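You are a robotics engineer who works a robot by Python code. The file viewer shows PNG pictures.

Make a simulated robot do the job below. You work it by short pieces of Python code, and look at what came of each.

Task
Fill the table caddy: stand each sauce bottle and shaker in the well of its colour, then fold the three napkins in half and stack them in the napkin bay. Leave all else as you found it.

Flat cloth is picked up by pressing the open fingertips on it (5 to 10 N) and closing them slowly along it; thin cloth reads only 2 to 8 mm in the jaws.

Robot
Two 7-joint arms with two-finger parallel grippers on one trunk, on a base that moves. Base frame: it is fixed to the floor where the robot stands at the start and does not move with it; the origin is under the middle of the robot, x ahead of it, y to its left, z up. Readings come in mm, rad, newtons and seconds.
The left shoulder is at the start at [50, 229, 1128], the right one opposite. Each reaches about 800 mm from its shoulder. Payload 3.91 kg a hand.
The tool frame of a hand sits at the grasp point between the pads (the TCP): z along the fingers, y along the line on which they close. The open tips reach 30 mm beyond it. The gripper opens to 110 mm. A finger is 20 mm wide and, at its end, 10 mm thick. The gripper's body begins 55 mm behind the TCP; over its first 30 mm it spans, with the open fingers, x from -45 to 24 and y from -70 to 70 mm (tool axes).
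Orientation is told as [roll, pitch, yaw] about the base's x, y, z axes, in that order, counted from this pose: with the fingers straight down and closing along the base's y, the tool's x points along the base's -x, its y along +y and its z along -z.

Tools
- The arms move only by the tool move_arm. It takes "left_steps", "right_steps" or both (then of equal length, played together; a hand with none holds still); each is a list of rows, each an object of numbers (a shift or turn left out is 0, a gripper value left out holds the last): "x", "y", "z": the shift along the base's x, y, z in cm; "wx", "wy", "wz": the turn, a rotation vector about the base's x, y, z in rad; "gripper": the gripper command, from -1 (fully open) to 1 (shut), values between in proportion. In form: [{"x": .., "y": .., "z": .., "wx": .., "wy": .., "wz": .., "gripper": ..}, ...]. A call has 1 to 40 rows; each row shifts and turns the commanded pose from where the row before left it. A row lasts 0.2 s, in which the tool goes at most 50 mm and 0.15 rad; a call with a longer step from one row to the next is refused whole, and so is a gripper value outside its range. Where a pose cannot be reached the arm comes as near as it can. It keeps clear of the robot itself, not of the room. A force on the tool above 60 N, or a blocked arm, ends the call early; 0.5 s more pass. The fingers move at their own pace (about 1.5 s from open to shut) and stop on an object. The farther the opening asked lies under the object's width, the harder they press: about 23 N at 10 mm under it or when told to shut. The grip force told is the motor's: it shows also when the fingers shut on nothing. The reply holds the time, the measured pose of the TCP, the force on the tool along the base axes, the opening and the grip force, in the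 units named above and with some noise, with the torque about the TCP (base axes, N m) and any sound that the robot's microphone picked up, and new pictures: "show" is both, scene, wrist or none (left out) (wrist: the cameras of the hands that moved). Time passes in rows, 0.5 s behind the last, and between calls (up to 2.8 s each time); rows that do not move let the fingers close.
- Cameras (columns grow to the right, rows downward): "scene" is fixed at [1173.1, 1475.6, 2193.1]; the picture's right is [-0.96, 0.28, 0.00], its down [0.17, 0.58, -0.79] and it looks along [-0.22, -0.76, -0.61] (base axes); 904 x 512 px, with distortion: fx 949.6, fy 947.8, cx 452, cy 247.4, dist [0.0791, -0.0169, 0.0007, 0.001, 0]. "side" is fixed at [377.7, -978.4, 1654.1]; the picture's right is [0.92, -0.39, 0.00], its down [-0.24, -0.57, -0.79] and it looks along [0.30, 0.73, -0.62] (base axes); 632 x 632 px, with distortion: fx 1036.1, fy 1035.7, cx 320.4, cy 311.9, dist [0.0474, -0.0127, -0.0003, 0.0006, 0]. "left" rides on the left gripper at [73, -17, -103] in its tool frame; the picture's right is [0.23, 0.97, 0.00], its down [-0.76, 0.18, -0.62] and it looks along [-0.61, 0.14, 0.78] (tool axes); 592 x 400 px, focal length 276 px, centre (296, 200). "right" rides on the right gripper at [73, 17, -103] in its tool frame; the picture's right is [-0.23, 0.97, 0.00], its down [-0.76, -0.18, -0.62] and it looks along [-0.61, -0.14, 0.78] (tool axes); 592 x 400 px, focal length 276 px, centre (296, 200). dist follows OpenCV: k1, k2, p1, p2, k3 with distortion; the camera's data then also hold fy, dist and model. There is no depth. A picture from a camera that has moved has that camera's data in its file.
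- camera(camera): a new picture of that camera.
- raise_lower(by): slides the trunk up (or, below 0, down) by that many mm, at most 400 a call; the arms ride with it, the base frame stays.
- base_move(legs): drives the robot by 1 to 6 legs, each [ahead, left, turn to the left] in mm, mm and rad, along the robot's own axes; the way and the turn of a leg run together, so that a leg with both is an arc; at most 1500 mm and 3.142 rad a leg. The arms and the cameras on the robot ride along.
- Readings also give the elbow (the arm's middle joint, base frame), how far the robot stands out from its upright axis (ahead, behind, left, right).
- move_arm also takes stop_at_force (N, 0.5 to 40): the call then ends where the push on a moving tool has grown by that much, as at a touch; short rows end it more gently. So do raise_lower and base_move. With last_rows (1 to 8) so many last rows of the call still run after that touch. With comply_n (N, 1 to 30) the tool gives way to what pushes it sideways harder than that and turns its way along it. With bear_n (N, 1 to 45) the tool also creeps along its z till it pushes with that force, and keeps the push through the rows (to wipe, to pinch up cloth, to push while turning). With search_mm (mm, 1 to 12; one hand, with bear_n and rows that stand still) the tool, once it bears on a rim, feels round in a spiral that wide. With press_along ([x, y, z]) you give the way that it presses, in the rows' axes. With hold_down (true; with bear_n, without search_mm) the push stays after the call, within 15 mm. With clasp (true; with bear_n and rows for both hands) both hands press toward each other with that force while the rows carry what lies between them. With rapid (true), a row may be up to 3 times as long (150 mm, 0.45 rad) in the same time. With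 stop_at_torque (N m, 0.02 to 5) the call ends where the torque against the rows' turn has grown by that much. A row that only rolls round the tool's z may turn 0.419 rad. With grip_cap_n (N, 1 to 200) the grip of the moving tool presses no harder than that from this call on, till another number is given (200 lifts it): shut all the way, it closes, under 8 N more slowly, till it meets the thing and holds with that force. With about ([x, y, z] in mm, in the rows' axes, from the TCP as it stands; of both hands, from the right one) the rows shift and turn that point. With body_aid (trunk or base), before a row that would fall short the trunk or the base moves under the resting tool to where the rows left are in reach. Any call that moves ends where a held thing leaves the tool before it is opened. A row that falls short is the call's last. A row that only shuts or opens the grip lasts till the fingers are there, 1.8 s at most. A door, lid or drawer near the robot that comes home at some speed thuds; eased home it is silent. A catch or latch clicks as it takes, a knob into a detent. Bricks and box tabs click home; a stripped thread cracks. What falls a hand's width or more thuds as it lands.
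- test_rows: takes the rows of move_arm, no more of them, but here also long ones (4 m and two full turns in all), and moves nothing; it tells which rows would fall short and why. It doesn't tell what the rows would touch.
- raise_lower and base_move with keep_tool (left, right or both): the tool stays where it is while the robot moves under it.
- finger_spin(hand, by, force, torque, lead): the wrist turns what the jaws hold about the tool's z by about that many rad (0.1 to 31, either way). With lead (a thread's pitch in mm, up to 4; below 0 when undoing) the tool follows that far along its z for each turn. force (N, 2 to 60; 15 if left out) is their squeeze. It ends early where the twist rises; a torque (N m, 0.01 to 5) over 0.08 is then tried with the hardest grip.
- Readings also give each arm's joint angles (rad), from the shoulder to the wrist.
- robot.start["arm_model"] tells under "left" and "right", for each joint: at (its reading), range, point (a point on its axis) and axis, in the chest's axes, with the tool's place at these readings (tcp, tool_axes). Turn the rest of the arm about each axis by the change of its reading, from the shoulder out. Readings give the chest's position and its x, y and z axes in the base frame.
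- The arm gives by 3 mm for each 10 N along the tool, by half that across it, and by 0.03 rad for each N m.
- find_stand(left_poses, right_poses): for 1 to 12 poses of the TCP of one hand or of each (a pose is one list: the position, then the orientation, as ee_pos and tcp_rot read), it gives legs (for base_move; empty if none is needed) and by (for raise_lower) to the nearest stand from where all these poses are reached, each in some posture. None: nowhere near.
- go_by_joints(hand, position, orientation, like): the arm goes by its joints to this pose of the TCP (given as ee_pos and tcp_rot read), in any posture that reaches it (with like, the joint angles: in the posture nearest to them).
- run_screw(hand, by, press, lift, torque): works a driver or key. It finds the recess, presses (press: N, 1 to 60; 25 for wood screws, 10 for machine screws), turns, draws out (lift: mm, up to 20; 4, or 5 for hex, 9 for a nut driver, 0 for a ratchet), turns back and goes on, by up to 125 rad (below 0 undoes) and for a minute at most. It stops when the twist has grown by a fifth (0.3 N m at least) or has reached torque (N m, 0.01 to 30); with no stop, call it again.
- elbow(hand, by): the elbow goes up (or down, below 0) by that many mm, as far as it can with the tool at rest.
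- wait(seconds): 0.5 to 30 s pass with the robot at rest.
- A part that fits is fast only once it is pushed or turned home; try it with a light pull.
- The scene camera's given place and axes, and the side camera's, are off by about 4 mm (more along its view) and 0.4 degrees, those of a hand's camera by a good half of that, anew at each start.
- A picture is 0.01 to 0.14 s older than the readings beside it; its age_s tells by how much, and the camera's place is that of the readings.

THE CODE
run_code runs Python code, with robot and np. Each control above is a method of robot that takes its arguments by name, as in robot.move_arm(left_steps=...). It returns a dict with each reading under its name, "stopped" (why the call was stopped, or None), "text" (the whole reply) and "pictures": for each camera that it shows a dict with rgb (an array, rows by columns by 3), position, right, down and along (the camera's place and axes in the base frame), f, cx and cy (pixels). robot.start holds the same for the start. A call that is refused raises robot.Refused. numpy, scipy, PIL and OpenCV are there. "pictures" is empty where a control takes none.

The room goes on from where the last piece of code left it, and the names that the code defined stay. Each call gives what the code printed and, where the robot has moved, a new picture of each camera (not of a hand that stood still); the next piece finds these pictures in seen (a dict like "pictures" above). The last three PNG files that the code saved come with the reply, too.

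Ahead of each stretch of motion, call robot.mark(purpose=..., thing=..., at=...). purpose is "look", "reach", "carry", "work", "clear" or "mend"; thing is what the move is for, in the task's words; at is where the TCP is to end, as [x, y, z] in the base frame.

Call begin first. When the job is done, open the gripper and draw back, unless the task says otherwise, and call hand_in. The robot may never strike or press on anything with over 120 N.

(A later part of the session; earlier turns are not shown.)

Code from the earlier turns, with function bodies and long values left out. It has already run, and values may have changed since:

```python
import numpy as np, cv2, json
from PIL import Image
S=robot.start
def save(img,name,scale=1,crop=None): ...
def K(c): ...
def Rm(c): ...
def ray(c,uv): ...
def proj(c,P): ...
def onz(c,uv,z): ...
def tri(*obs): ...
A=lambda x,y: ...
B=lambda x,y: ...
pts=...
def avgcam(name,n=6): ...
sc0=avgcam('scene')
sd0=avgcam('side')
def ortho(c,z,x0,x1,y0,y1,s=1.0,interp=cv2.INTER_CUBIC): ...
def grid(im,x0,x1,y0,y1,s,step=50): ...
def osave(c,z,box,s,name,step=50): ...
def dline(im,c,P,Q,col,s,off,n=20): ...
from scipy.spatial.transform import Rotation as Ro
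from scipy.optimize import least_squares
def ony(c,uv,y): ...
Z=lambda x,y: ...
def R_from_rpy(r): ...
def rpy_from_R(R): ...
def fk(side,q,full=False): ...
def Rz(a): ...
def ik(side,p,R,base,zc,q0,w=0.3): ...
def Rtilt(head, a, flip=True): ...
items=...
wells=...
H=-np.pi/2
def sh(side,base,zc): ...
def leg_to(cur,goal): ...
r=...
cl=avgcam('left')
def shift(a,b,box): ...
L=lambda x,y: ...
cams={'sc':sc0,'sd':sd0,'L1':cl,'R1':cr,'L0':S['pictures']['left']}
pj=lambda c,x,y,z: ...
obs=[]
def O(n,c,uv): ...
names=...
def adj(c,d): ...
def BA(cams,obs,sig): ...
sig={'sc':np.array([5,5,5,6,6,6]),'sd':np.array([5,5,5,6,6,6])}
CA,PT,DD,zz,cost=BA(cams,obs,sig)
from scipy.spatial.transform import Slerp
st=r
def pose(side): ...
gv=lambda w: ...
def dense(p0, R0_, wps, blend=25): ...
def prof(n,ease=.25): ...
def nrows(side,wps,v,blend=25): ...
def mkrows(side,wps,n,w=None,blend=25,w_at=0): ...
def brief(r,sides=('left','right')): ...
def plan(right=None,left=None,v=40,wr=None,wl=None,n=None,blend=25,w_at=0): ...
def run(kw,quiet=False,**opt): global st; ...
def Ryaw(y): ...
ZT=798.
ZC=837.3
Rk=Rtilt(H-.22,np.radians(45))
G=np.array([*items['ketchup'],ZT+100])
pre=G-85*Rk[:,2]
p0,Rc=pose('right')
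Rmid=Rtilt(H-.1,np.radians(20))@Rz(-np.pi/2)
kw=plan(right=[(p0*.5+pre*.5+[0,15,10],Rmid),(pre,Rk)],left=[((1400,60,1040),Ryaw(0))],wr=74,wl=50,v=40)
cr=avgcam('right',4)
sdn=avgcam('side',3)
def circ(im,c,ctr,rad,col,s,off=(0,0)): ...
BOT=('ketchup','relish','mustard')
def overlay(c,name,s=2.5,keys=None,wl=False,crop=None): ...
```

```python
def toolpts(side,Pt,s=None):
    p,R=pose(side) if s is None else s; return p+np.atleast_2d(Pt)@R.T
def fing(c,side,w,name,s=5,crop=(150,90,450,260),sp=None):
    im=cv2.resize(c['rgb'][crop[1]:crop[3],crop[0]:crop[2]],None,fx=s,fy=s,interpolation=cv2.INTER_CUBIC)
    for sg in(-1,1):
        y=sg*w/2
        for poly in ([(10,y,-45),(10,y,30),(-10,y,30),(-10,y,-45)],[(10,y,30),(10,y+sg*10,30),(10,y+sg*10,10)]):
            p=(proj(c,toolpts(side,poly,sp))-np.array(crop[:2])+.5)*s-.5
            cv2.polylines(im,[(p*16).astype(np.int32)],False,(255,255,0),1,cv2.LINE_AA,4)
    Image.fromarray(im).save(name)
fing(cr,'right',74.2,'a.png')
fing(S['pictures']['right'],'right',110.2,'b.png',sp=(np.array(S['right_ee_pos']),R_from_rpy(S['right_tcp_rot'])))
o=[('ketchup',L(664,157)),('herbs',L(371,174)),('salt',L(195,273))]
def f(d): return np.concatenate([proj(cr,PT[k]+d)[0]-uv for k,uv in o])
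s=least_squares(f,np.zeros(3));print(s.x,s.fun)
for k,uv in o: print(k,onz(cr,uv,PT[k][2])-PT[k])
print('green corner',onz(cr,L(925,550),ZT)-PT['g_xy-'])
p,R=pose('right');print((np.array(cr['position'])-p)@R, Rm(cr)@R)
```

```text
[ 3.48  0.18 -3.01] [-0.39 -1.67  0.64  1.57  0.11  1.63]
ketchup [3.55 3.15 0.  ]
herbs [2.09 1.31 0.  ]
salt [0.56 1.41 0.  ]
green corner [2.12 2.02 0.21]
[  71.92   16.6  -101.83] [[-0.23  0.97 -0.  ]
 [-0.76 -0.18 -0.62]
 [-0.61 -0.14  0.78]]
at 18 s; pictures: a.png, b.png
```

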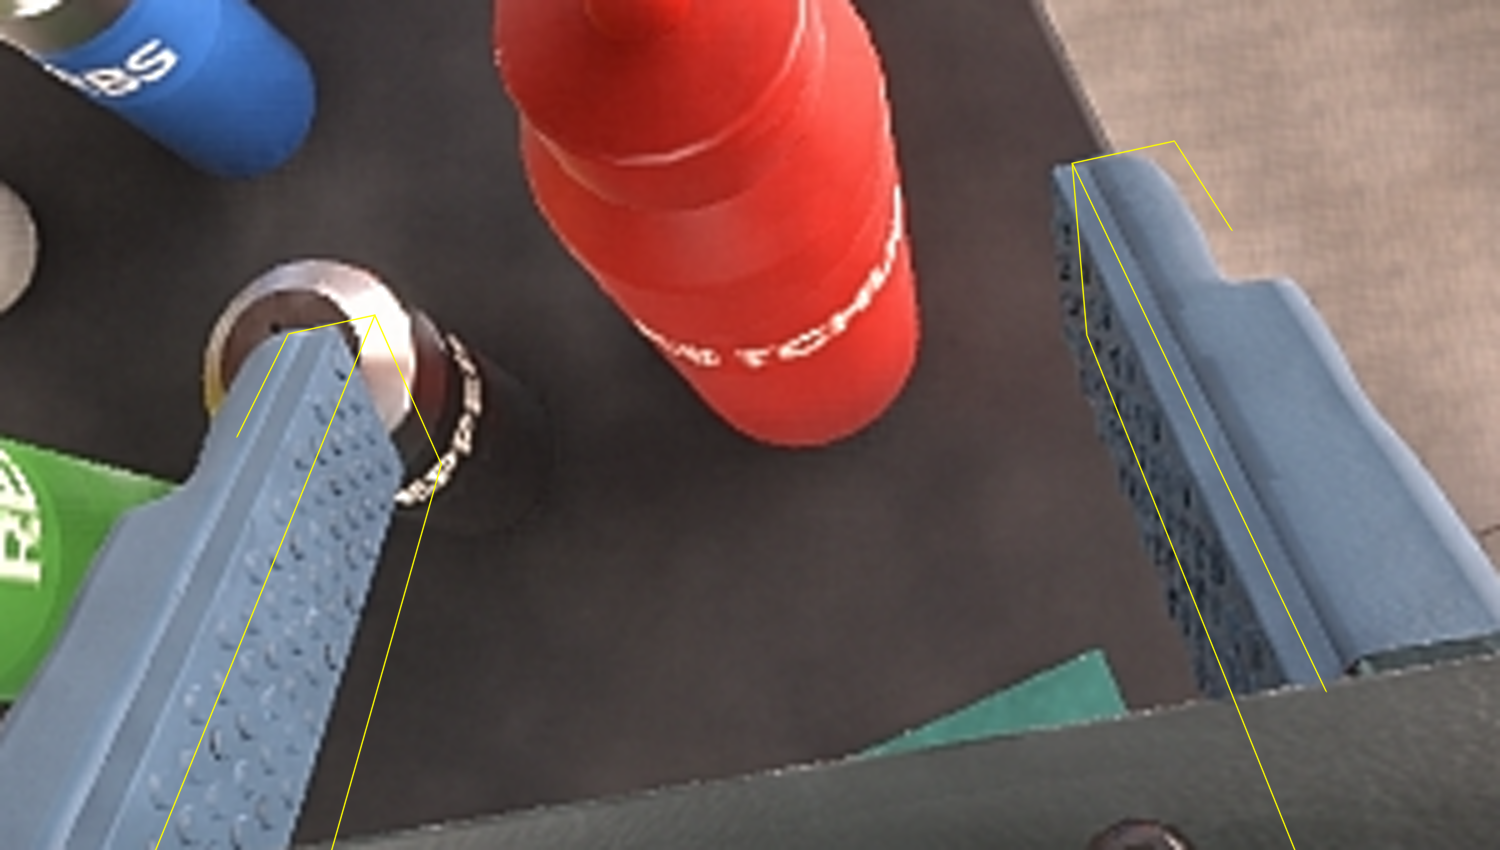

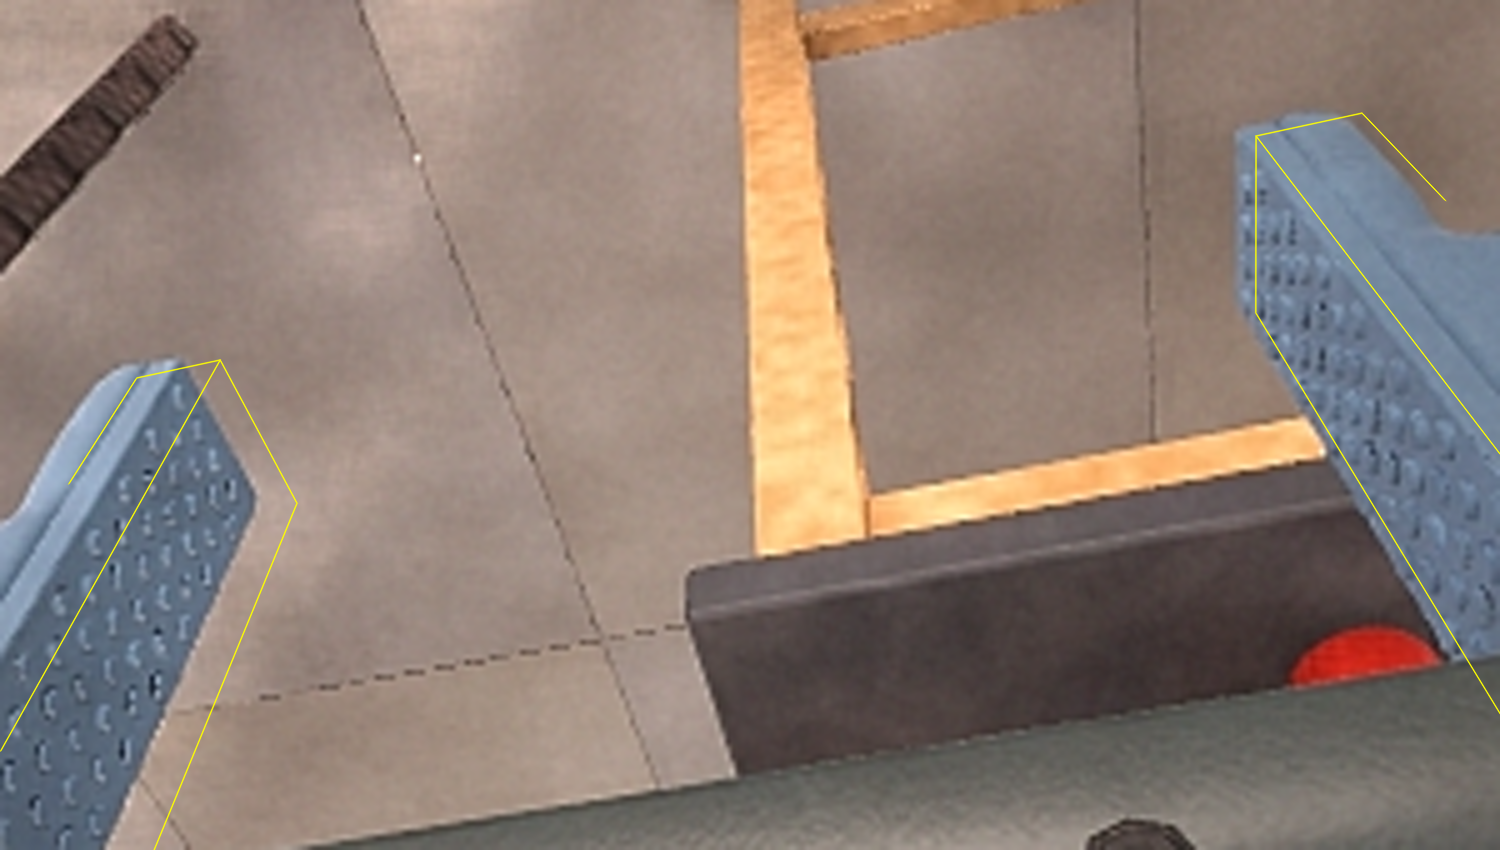

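```python
F5=lambda x,y:((x+.5)/5-.5+150,(y+.5)/5-.5+90)
def campose(c,side):
    # nominal tool pose from the told camera pose
    return np.array(c['position']),Rm(c)
MR=Rm(S['pictures']['right'])@R_from_rpy(S['right_tcp_rot']);MLf=Rm(S['pictures']['left'])@R_from_rpy(S['left_tcp_rot'])
MNT={'right':(np.array([73,17,-103.]),MR),'left':(np.array([73,-17,-103.]),MLf)}
def mount(c,d):  # correction in camera axes
    R=Rm(c);c2=dict(c);c2['position']=np.array(c['position'])+R.T@d[:3]
    R2=Ro.from_rotvec(d[3:6]*.001).as_matrix().T@R;c2['right'],c2['down'],c2['along']=R2;return c2
ctool={'position':MNT['right'][0],'right':MR[0],'down':MR[1],'along':MR[2],'f':276.4,'cx':296.,'cy':200.}
fobs=[((10,-37.1,30),F5(338,325)),((-10,-37.1,30),F5(405,470)),((10,37.1,30),F5(1053,165)),((10,-55.1,30),F5(182,358)),((-10,-55.1,30),F5(257,495)),((10,55.1,30),F5(1236,130)),((-10,55.1,30),F5(1237,303))]
cams['R2']=cr;cams['R0']=S['pictures']['right']
for k,uv in o:O(k,'R2',uv)
O('g_xy-','R2',L(925,550))
O('t1','R0',F5(690,617));O('t1','sd',B(397,1103))
def BA2(cams,obs,fobs):
    cn=list(cams);pn=sorted({o[0] for o in obs});P0=[]
    for n in pn:
        oo=[(cams[c],uv) for m,c,uv in obs if m==n]
        P0.append(tri(*oo)[0] if len(oo)>1 else onz(*oo[0],798))
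    nc=6*len(cn)
    def getc(x,i):
        c=cn[i];cc=cams[c]
        if c[0]=='R':cc=mount(cc,x[-9:-3])
        return adj(cc,x[6*i:6*i+6]*[1,1,1,.001,.001,.001])
    def f(x):
        P=x[nc:-9].reshape(-1,3);res=[]
        for i,c in enumerate(cn):
            oo=[o for o in obs if o[1]==c]
            res+=list(((proj(getc(x,i),[P[pn.index(o[0])] for o in oo])-np.array([o[2] for o in oo]))/.6).ravel())
            res+=list(x[6*i:6*i+6]/(np.array([5,5,5,7,7,7]) if c[0]=='s' else np.array([2,2,2,4,4,4]) if c[0]=='R' else np.array([3,3,3,6,6,6])))
        res+=list(x[-9:-3]/[2.2,2.2,2.2,4,4,4]);res.append(x[-3]/1.)
        Pf=np.array([a for a,b in fobs],float);Pf[:,1]+=np.sign(Pf[:,1])*x[-3]
        res+=list(((proj(mount(ctool,x[-9:-3]),Pf)-np.array([b for a,b in fobs]))/.8).ravel())
        for n,p in zip(pn,P):
            if n[:2] in('g_','o_','w_'):res.append((p[2]-x[-2])/1.5)
            if n[:2] in('W_','c_'):res.append((p[2]-x[-1])/.3)
        return np.array(res)
    s=least_squares(f,np.r_[np.zeros(nc),np.ravel(P0),np.zeros(7),798,838],loss='soft_l1',f_scale=2)
    return {c:getc(s.x,i) for i,c in enumerate(cn)},dict(zip(pn,s.x[nc:-9].reshape(-1,3))),dict(zip(cn,s.x[:nc].reshape(-1,6))),s.x[-9:],s.cost
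CA,PT,DD,ex,cost=BA2(cams,obs,fobs);print(ex,cost)
for k,v in DD.items():print(k,v)
for k in items:print(k,PT[k],PT['W_'+k])
MRc=ex[:6].copy();crc=mount(cr,MRc)
for k,uv in o: print(k,onz(crc,uv,PT[k][2]))
```

```text
[  2.7   -0.31   0.32  -1.08   2.31   1.47   1.49 796.53 835.52] 26.329756512181326
sc [ 1.24  0.49  0.29 -1.76  4.67 -1.  ]
sd [ 1.21 -1.39 -2.98 -0.79 -0.81  5.67]
L1 [-0.87  2.49 -2.31  4.34  2.85 -3.03]
R1 [ 0.76 -0.14  0.39 -1.23 -7.83 -2.18]
L0 [-2.07  0.11  0.15  2.57  4.54 -6.6 ]
R2 [-0.55 -1.27  0.46 -2.1  -2.76  2.01]
R0 [ 0.67  0.42  0.46  0.4  -1.39  0.68]
ketchup [ 645.73 -140.87  966.42] [1206.1  -258.39  835.53]
relish [ 798.75 -148.32  966.38] [1036.67 -257.83  835.55]
mustard [ 926.09 -240.79  964.75] [1121.53 -257.46  835.52]
pepper [ 719.35 -146.68  880.17] [1153.53 -153.95  835.48]
salt [ 816.13 -242.64  879.72] [1218.85 -154.19  835.5 ]
herbs [ 741.64 -244.81  880.34] [1023.28 -153.73  835.58]
paprika [ 672.31 -292.97  880.32] [1088.26 -153.82  835.56]
ketchup [ 645.88 -138.91  966.42]
herbs [ 740.82 -242.38  880.34]
salt [ 814.35 -240.19  879.72]
at 18 s; pictures: none, as the robot has not moved
```

```python
ZT=796.5;ZC=835.5
for k in items: items[k]=PT[k][:2].copy();wells[k]=PT['W_'+k][:2].copy()
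def rc(n=3): return mount(avgcam('right',n),MRc)
c_pre=crc
G=np.array([646,-139,ZT+100])
run(plan(right=[(G,Rk)],v=22,wr=68))
c_g0=rc()
def grip(side,cap,val=1.0):
    return run({side+'_steps':[{'gripper':val}]},grip_cap_n=cap)
grip('right',8)
c_g1=rc();sp_g=pose('right')
save(c_g0['rgb'],'a.png',2.5);save(c_g1['rgb'],'b.png',2.5)
```

```text
t 19.4 stopped: None {"right joints allow a turn about the tool's z of": [2.269, -4.014]}
  right [646.7, -139.0, 896.8] [0.002, 0.785, 1.353] F [-1.2, 0.0, 0.2] T [0.0, -0.17, 0.13] w 68.0 g 0.0 q [1.44, 1.346, -1.721, 1.588, -2.155, 0.635, 0.787] el [629.0, 278.0, 1114.0]
t 21.6 stopped: None {'left_mean force': [-0.33, -0.29, 0.26], 'right_mean force': [-1.35, 0.11, 0.25], "right joints allow a turn about the tool's z of": [2.269, -4.014]}
  right [646.3, -138.9, 897.0] [0.002, 0.785, 1.353] F [-1.6, 0.2, 0.3] T [0.0, -0.17, 0.13] w 47.9 g 6.6 q [1.44, 1.347, -1.721, 1.587, -2.155, 0.635, 0.787] el [629.0, 278.0, 1114.0]
at 22 s; pictures: scene, right, side, a.png, b.png
```

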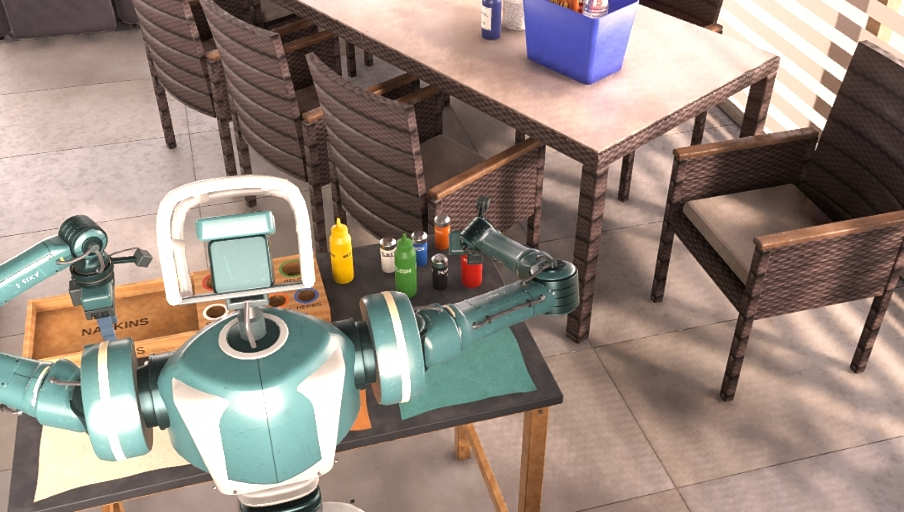

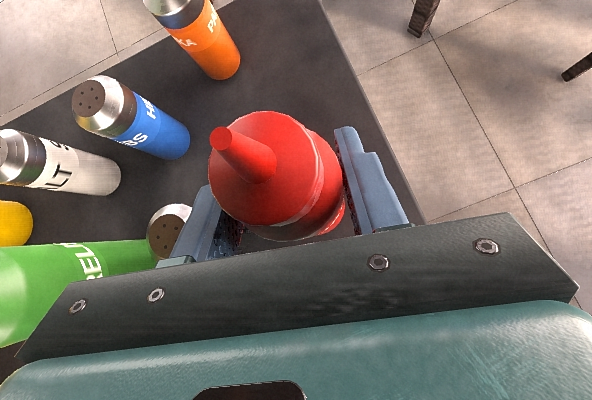

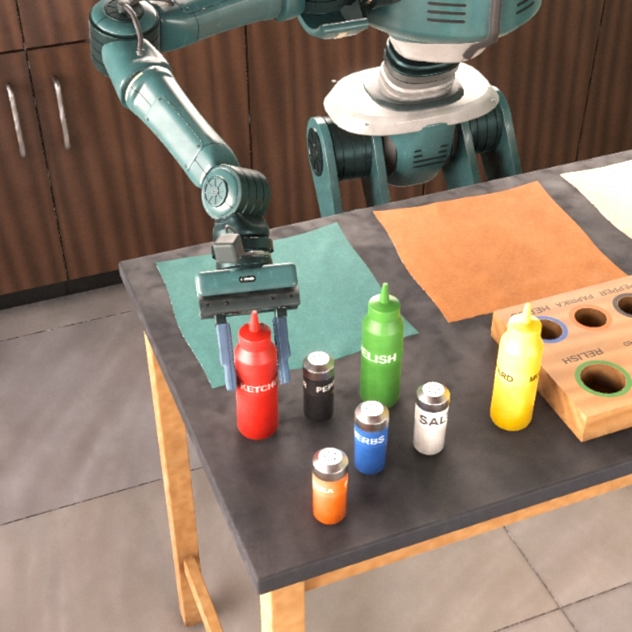

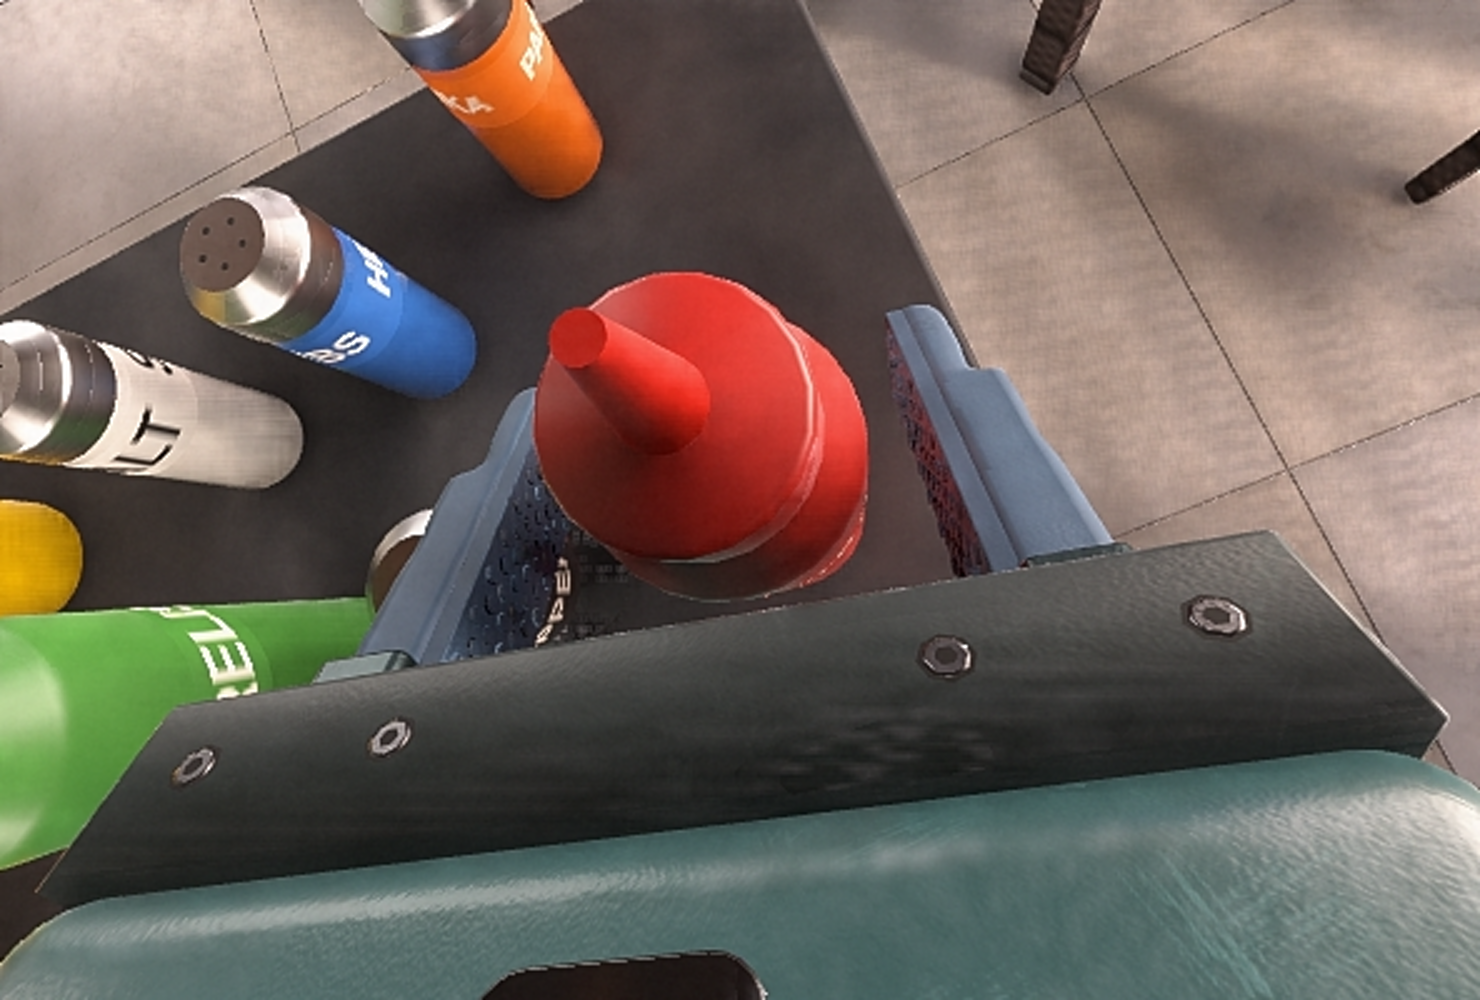

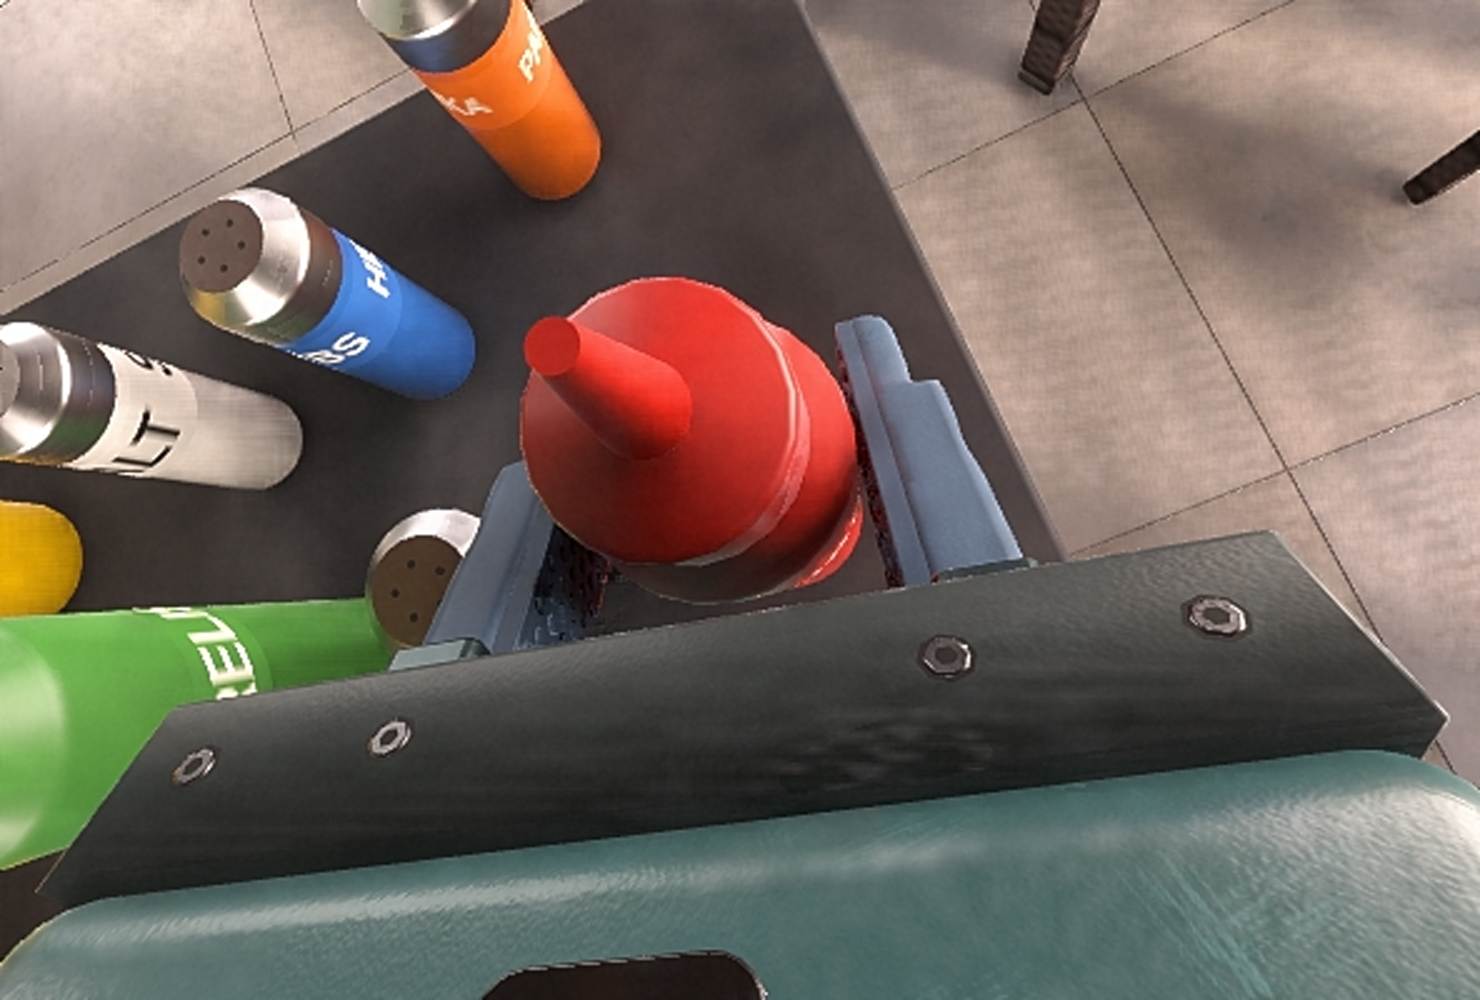

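```python
P,e=tri((c_pre,L(664,157)),(c_g0,L(578,337)));print('tip',P,e,'after',onz(c_g1,L(552,346),P[2]))
print('herbs',tri((c_pre,L(371,174)),(c_g0,L(222,243))))
tipz=P[2]-sp_g[0][2]
Rw=Rtilt(H+.12,np.radians(45))
hov=np.array([*wells['ketchup'],ZC+100+16])
wps=[(G+[0,0,25],Rk,12),((680,-55,hov[2]+8),Rtilt(H-.2,np.radians(45)),45),((1080,-60,hov[2]+12),Rtilt(H+.05,np.radians(45)),110),(hov,Rw)]
kw=plan(right=wps,v=40);print(len(kw['right_steps']),robot.test_rows(**kw)['text'])
robot.mark(purpose='carry',thing='ketchup bottle',at=[float(hov[0]),float(hov[1]),float(ZT+105)])
run(kw)
c_h=rc();overlay(c_h,'a.png',keys=[],wl=True);
```

```text
tip [ 646.12 -140.51  964.61] [0.3, 0.3] after [ 648.38 -141.08  964.61]
herbs (array([ 740.17, -241.29,  881.8 ]), [0.2, 0.2])
24 every row is in reach
t 26.8 stopped: None {"right joints allow a turn about the tool's z of": [2.269, -4.189]}
  right [1206.6, -258.1, 951.4] [-0.005, 0.789, 1.684] F [-1.6, -0.1, -1.9] T [0.03, -0.2, 0.14] w 47.2 g 6.4 q [1.491, -0.01, -1.588, 1.016, -2.313, 1.066, 1.098] el [945.9, 51.1, 1103.1]
at 27 s; pictures: scene, right, side, a.png
```

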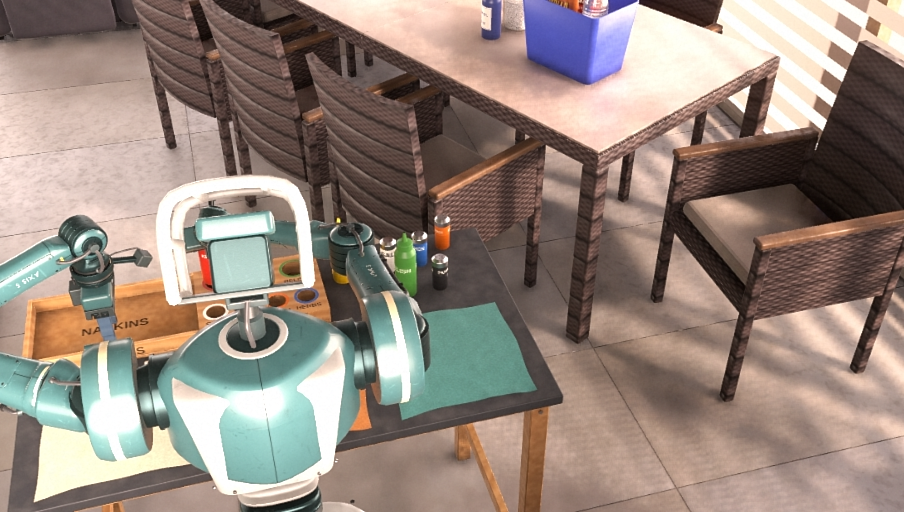

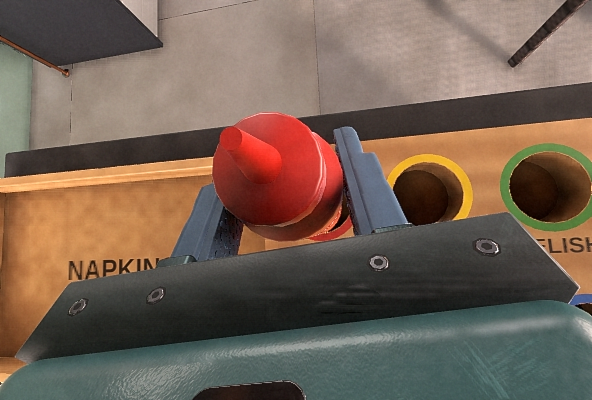

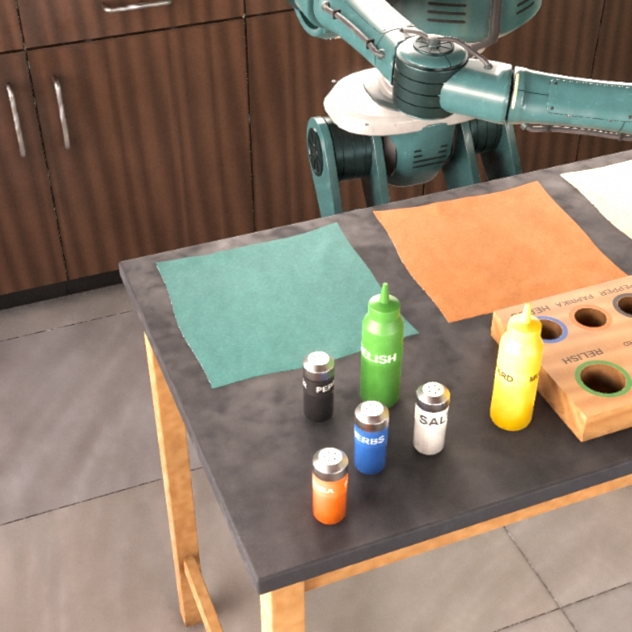

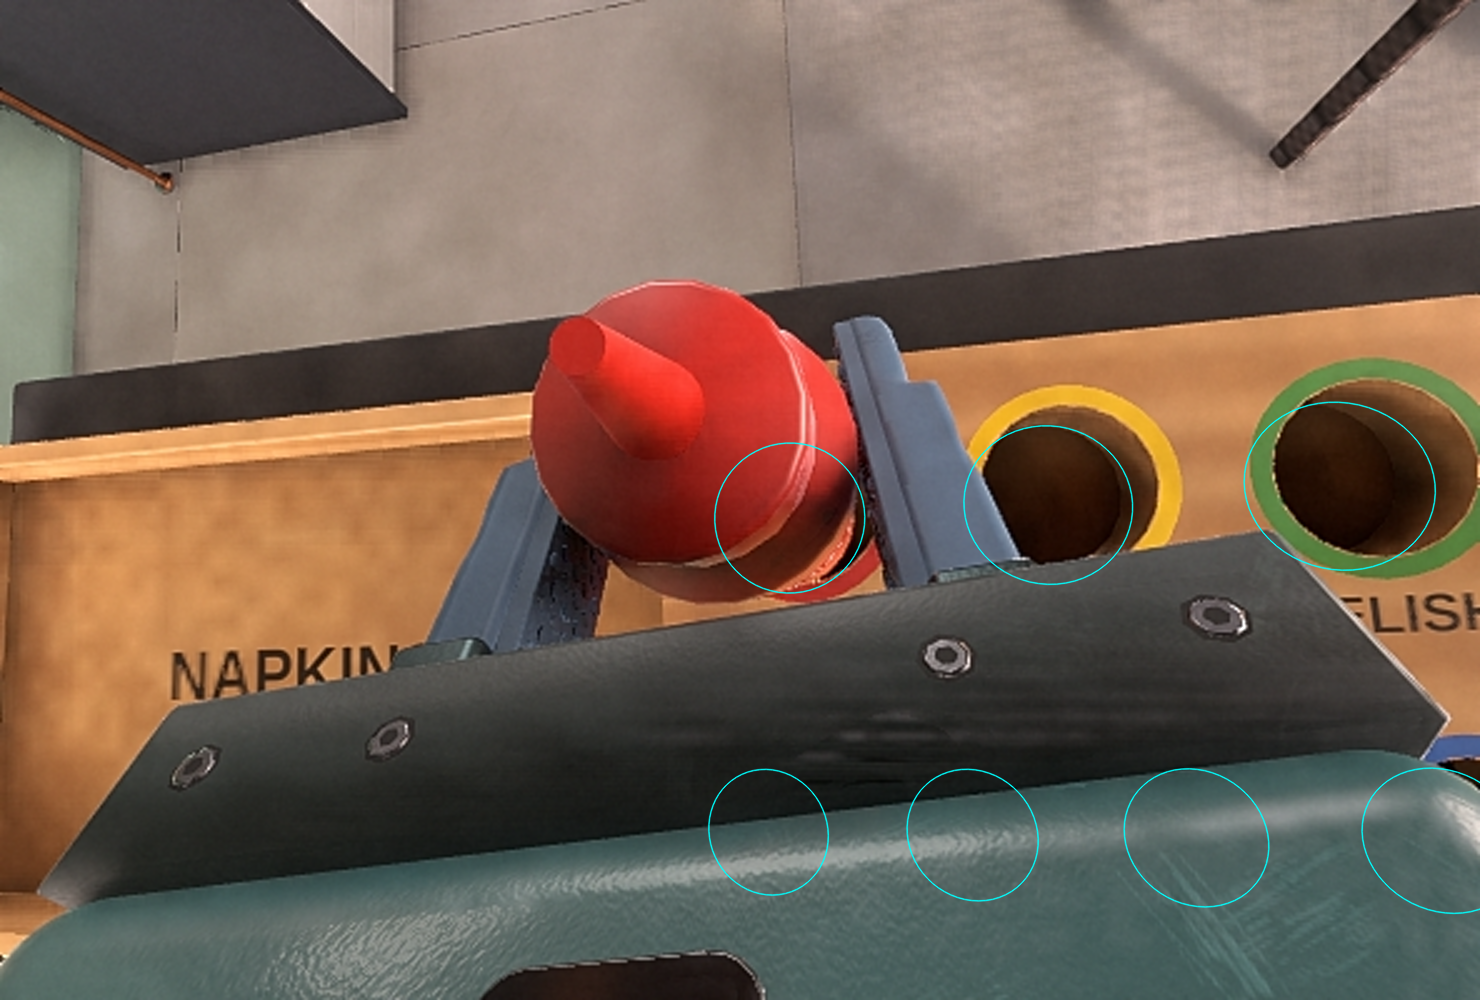

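```python
osave(c_h,ZC,(960,1320,-340,-140),4,'a.png',step=20)
from scipy.ndimage import map_coordinates
def ring_pts(c,k,ctr,z,rguess,span=14,amin=None):
    # outer edge of the coloured ring, searched radially
    img=c['rgb'].astype(float);out=[]
    for a in np.linspace(0,2*np.pi,72,endpoint=False):
        rr=np.arange(rguess-span,rguess+span,.2);P=np.c_[ctr[0]+rr*np.cos(a),ctr[1]+rr*np.sin(a),np.full(len(rr),z)]
        uv=proj(c,P)
        if uv[:,0].min()<1 or uv[:,0].max()>590 or uv[:,1].min()<1: continue
        col=np.stack([map_coordinates(img[...,i],[uv[:,1],uv[:,0]],order=1) for i in range(3)],1)
        out.append((a,rr,uv,col))
    return out
im=c_h['rgb'];
for p in [(425,158),(470,195),(548,146),(505,190),(490,150),(480,200),(330,238),(430,190)]: print(p,im[p[1],p[0]])
save(im,'b.png',5,(290,120,592,260))
```

```text
(425, 158) [242 182  47]
(470, 195) [233 174  41]
(548, 146) [108 144  79]
(505, 190) [ 92 133  68]
(490, 150) [196 131  82]
(480, 200) [189 131  83]
(330, 238) [171  50  41]
(430, 190) [55 25  7]
at 27 s; pictures: a.png, b.png
```

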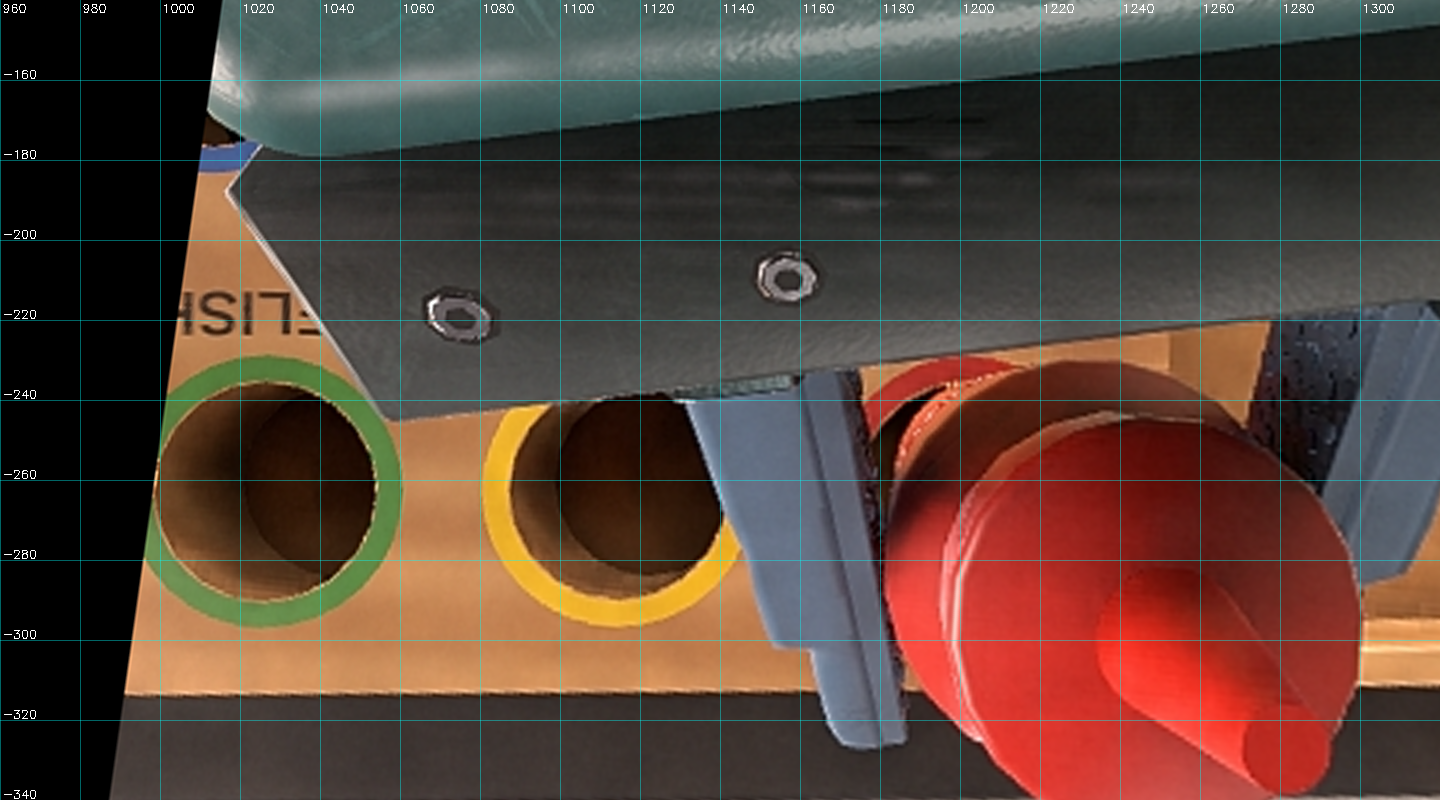

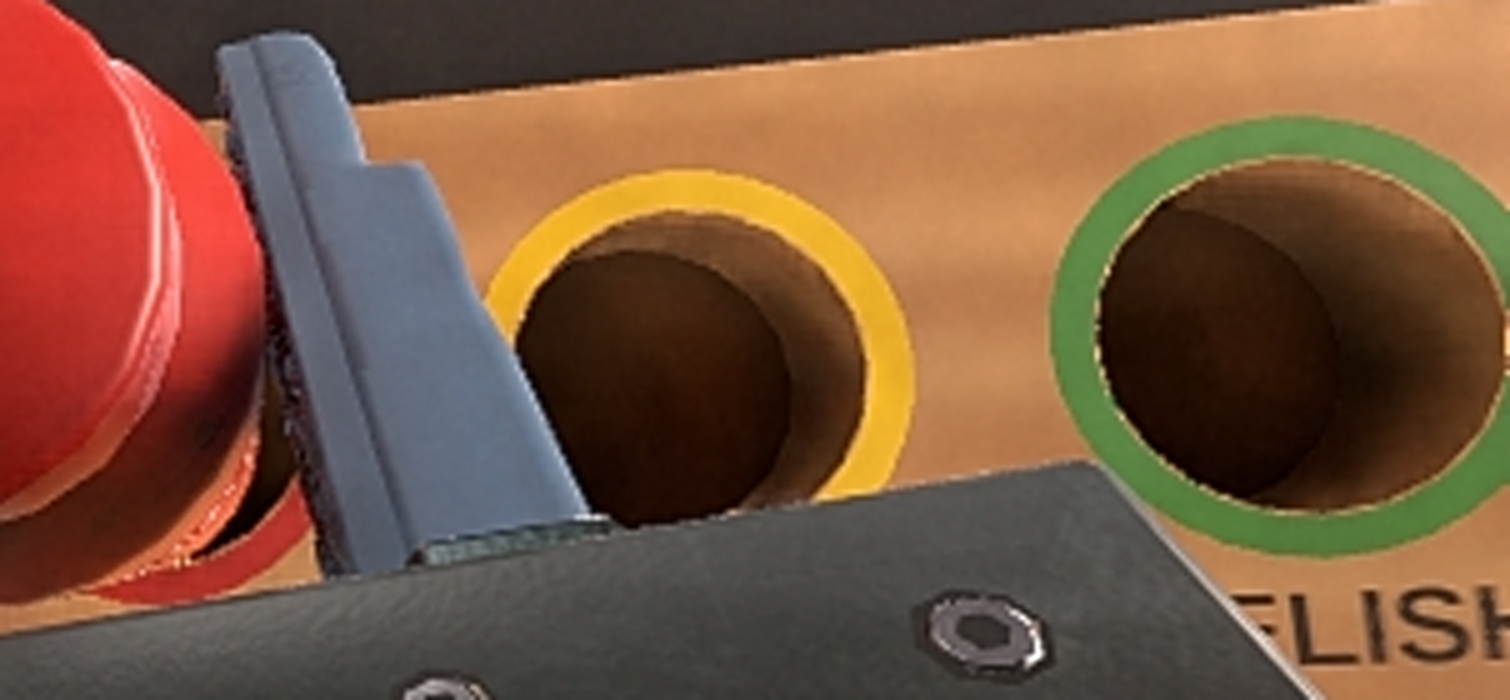

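```python
RCOL={'ketchup':(185,52,42),'mustard':(238,180,45),'relish':(100,140,72),'herbs':(70,95,165),'paprika':(232,118,50),'pepper':(62,52,48),'salt':(235,225,220)}
WOOD=np.array([193,131,82.])
def chrom(c): c=np.asarray(c,float);return c/ (c.sum(-1,keepdims=True)+1e-6)
def ring_edges(c,k,ctr,z,R,span):
    E=[]
    for a,rr,uv,col in ring_pts(c,k,ctr,z,R,span):
        if uv[:,1].max()>398: continue
        m=8;best=None
        ci=np.array([col[max(0,i-m-4):i-4].mean(0) for i in range(m+4,len(rr)-m-4)]);co=np.array([col[i+4:i+4+m].mean(0) for i in range(m+4,len(rr)-m-4)])
        ok=(np.linalg.norm(chrom(co)-chrom(WOOD),axis=1)<.035)&(co.sum(1)>270)&(np.linalg.norm(chrom(ci)-chrom(RCOL[k]),axis=1)<.06)&(abs(np.log(ci.sum(1)/sum(RCOL[k])))<.4)&(np.linalg.norm(ci-co,axis=1)>25)
        if not ok.any(): continue
        j=np.argmax(np.linalg.norm(ci-co,axis=1)*ok);i=j+m+4;d=co[j]-ci[j];t=(col[i-8:i+9]-ci[j])@d/(d@d)
        cr_=[u for u in range(16) if t[u]<.5<=t[u+1]]
        if not cr_: continue
        u=min(cr_,key=lambda u:abs(u-8));fr=(.5-t[u])/(t[u+1]-t[u]);E.append(uv[i-8+u]*(1-fr)+uv[i-7+u]*fr)
    return np.array(E)
RO={'L':32.5,'S':26.5}
def fit_caddy(c,keys,d0=(0,0,0),free_r=False,name=None):
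    d=np.array(d0,float);dr=0
    for it,span in enumerate((9,5)):
        Es={k:ring_edges(c,k,wells[k]+d[:2],ZC+d[2],RO['L' if k in BOT else 'S']+dr,span) for k in keys}
        Es={k:E for k,E in Es.items() if len(E)}
        rays={k:np.array([ray(c,tuple(u))[1] for u in E]) for k,E in Es.items()};o=np.array(c['position'])
        def f(x):
            res=[]
            for k,V in rays.items():
                P=o+V*((ZC+x[2]-o[2])/V[:,2])[:,None]
                res+=list(np.linalg.norm(P[:,:2]-wells[k]-x[:2],axis=1)-RO['L' if k in BOT else 'S']-x[3])
            return np.r_[res,x[3]*(0.01 if free_r else 100),(x[2]-d0[2])*.05]
        s=least_squares(f,np.r_[d,dr],loss='soft_l1',f_scale=.3);d=s.x[:3];dr=s.x[3]
    print('caddy offset',d,'dr',round(dr,2),{k:len(E) for k,E in Es.items()},'rms',round(float(np.median(abs(s.fun))),2))
    if name:
        im=cv2.resize(c['rgb'],None,fx=2.5,fy=2.5,interpolation=cv2.INTER_CUBIC)
        for k in wells: circ(im,c,(*(wells[k]+d[:2]),ZC+d[2]),RO['L' if k in BOT else 'S']+dr,(0,255,255),2.5)
        for E in Es.values():
            for u in E: cv2.circle(im,tuple(int(round(t)) for t in (u+.5)*2.5-.5),2,(255,0,255),-1)
        Image.fromarray(im).save(name)
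    return d
# regular layout of the wells
for i,k in enumerate(('relish','mustard','ketchup')): wells[k]=np.array([1121.4+(i-1)*85,-257.9-(i-1)*.25])
for i,k in enumerate(('herbs','paprika','pepper','salt')): wells[k]=np.array([1121.2+(i-1.5)*65.2,-153.9-(i-1.5)*.18])
d=fit_caddy(c_h,BOT,(-4,-4,7),free_r=True,name='a.png')
p,R=pose('right');print('TCP',p,'cam',c_h['position'],'tip',onz(c_h,L(577,346),p[2]+tipz),'well',wells['ketchup']+d[:2],ZC+d[2])
```

```text
caddy offset [-4.82 -4.16  7.67] dr 0.31 {'ketchup': 7, 'relish': 48, 'mustard': 38} rms 0.12
TCP [1206.6 -258.1  951.4] cam [1184.47 -239.02 1073.27] tip [1206.58 -259.12 1019.01] well [1201.58 -262.31] 843.1709021007314
at 27 s; pictures: a.png
```

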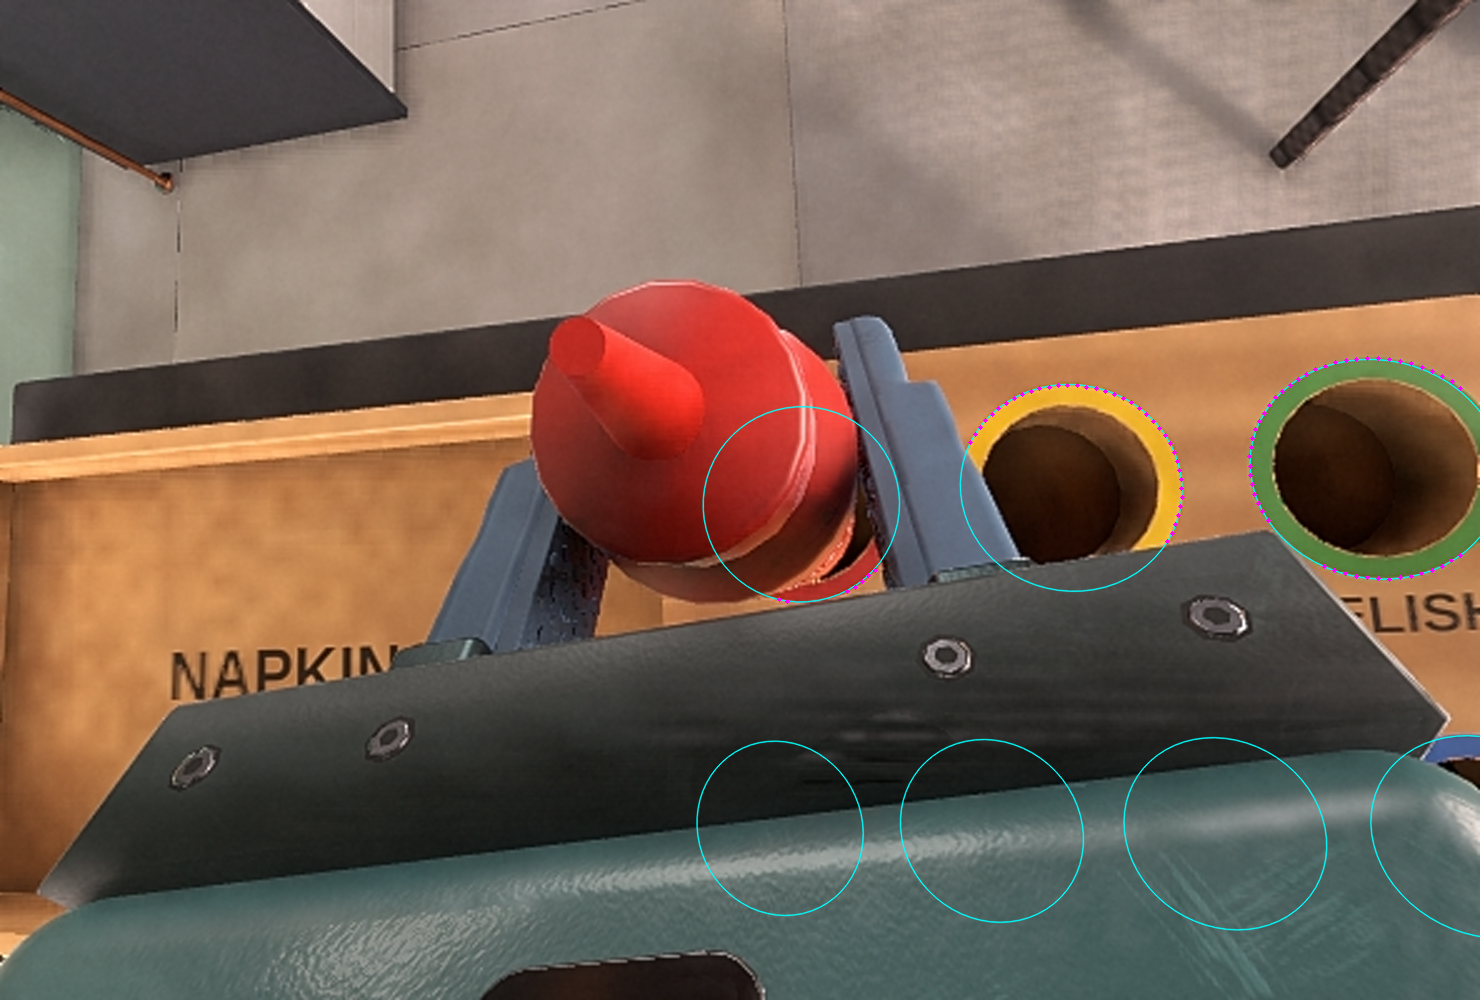

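```python
RO['L']=32.8
def lower(side,dx,dy,steps,f=4):
    rows=[dict(x=float(dx)/10,y=float(dy)/10,z=-.15)]+[dict(z=-s/10) for s in steps]
    return run({side+'_steps':rows},stop_at_force=f)
lower('right',-5,-3.2,[2.5]*5+[5]*4+[2.5]*7)
c_i=rc();d=fit_caddy(c_i,BOT,(-4,-4,7),name='a.png')
p,R=pose('right');print('TCP',p,'well',wells['ketchup']+d[:2],ZC+d[2])
```

```text
t 30.5 stopped: stopped in row 16 (right hand): the force on the tool changed by as much as was asked; the commanded pose now lies on the row's line, as far along as the tool got {"right joints allow a turn about the tool's z of": [2.094, -4.363], 'stopped in row 16 (right hand)': "the force on the tool changed by as much as was asked; the commanded pose now lies on the row's line, as far along as the tool got"}
  right [1201.7, -260.9, 908.3] [-0.002, 0.791, 1.689] F [-1.7, 0.1, 0.0] T [0.04, -0.16, 0.15] w 47.2 g 6.4 q [1.421, -0.017, -1.62, 0.974, -2.367, 0.997, 1.121] el [947.9, 54.0, 1081.2]
caddy offset [-4.23 -3.63  6.53] dr -0.0 {'ketchup': 4, 'relish': 36, 'mustard': 38} rms 0.1
TCP [1201.7 -260.9  908.3] well [1202.17 -261.78] 842.0343269295896
at 31 s; pictures: scene, right, side, a.png
```

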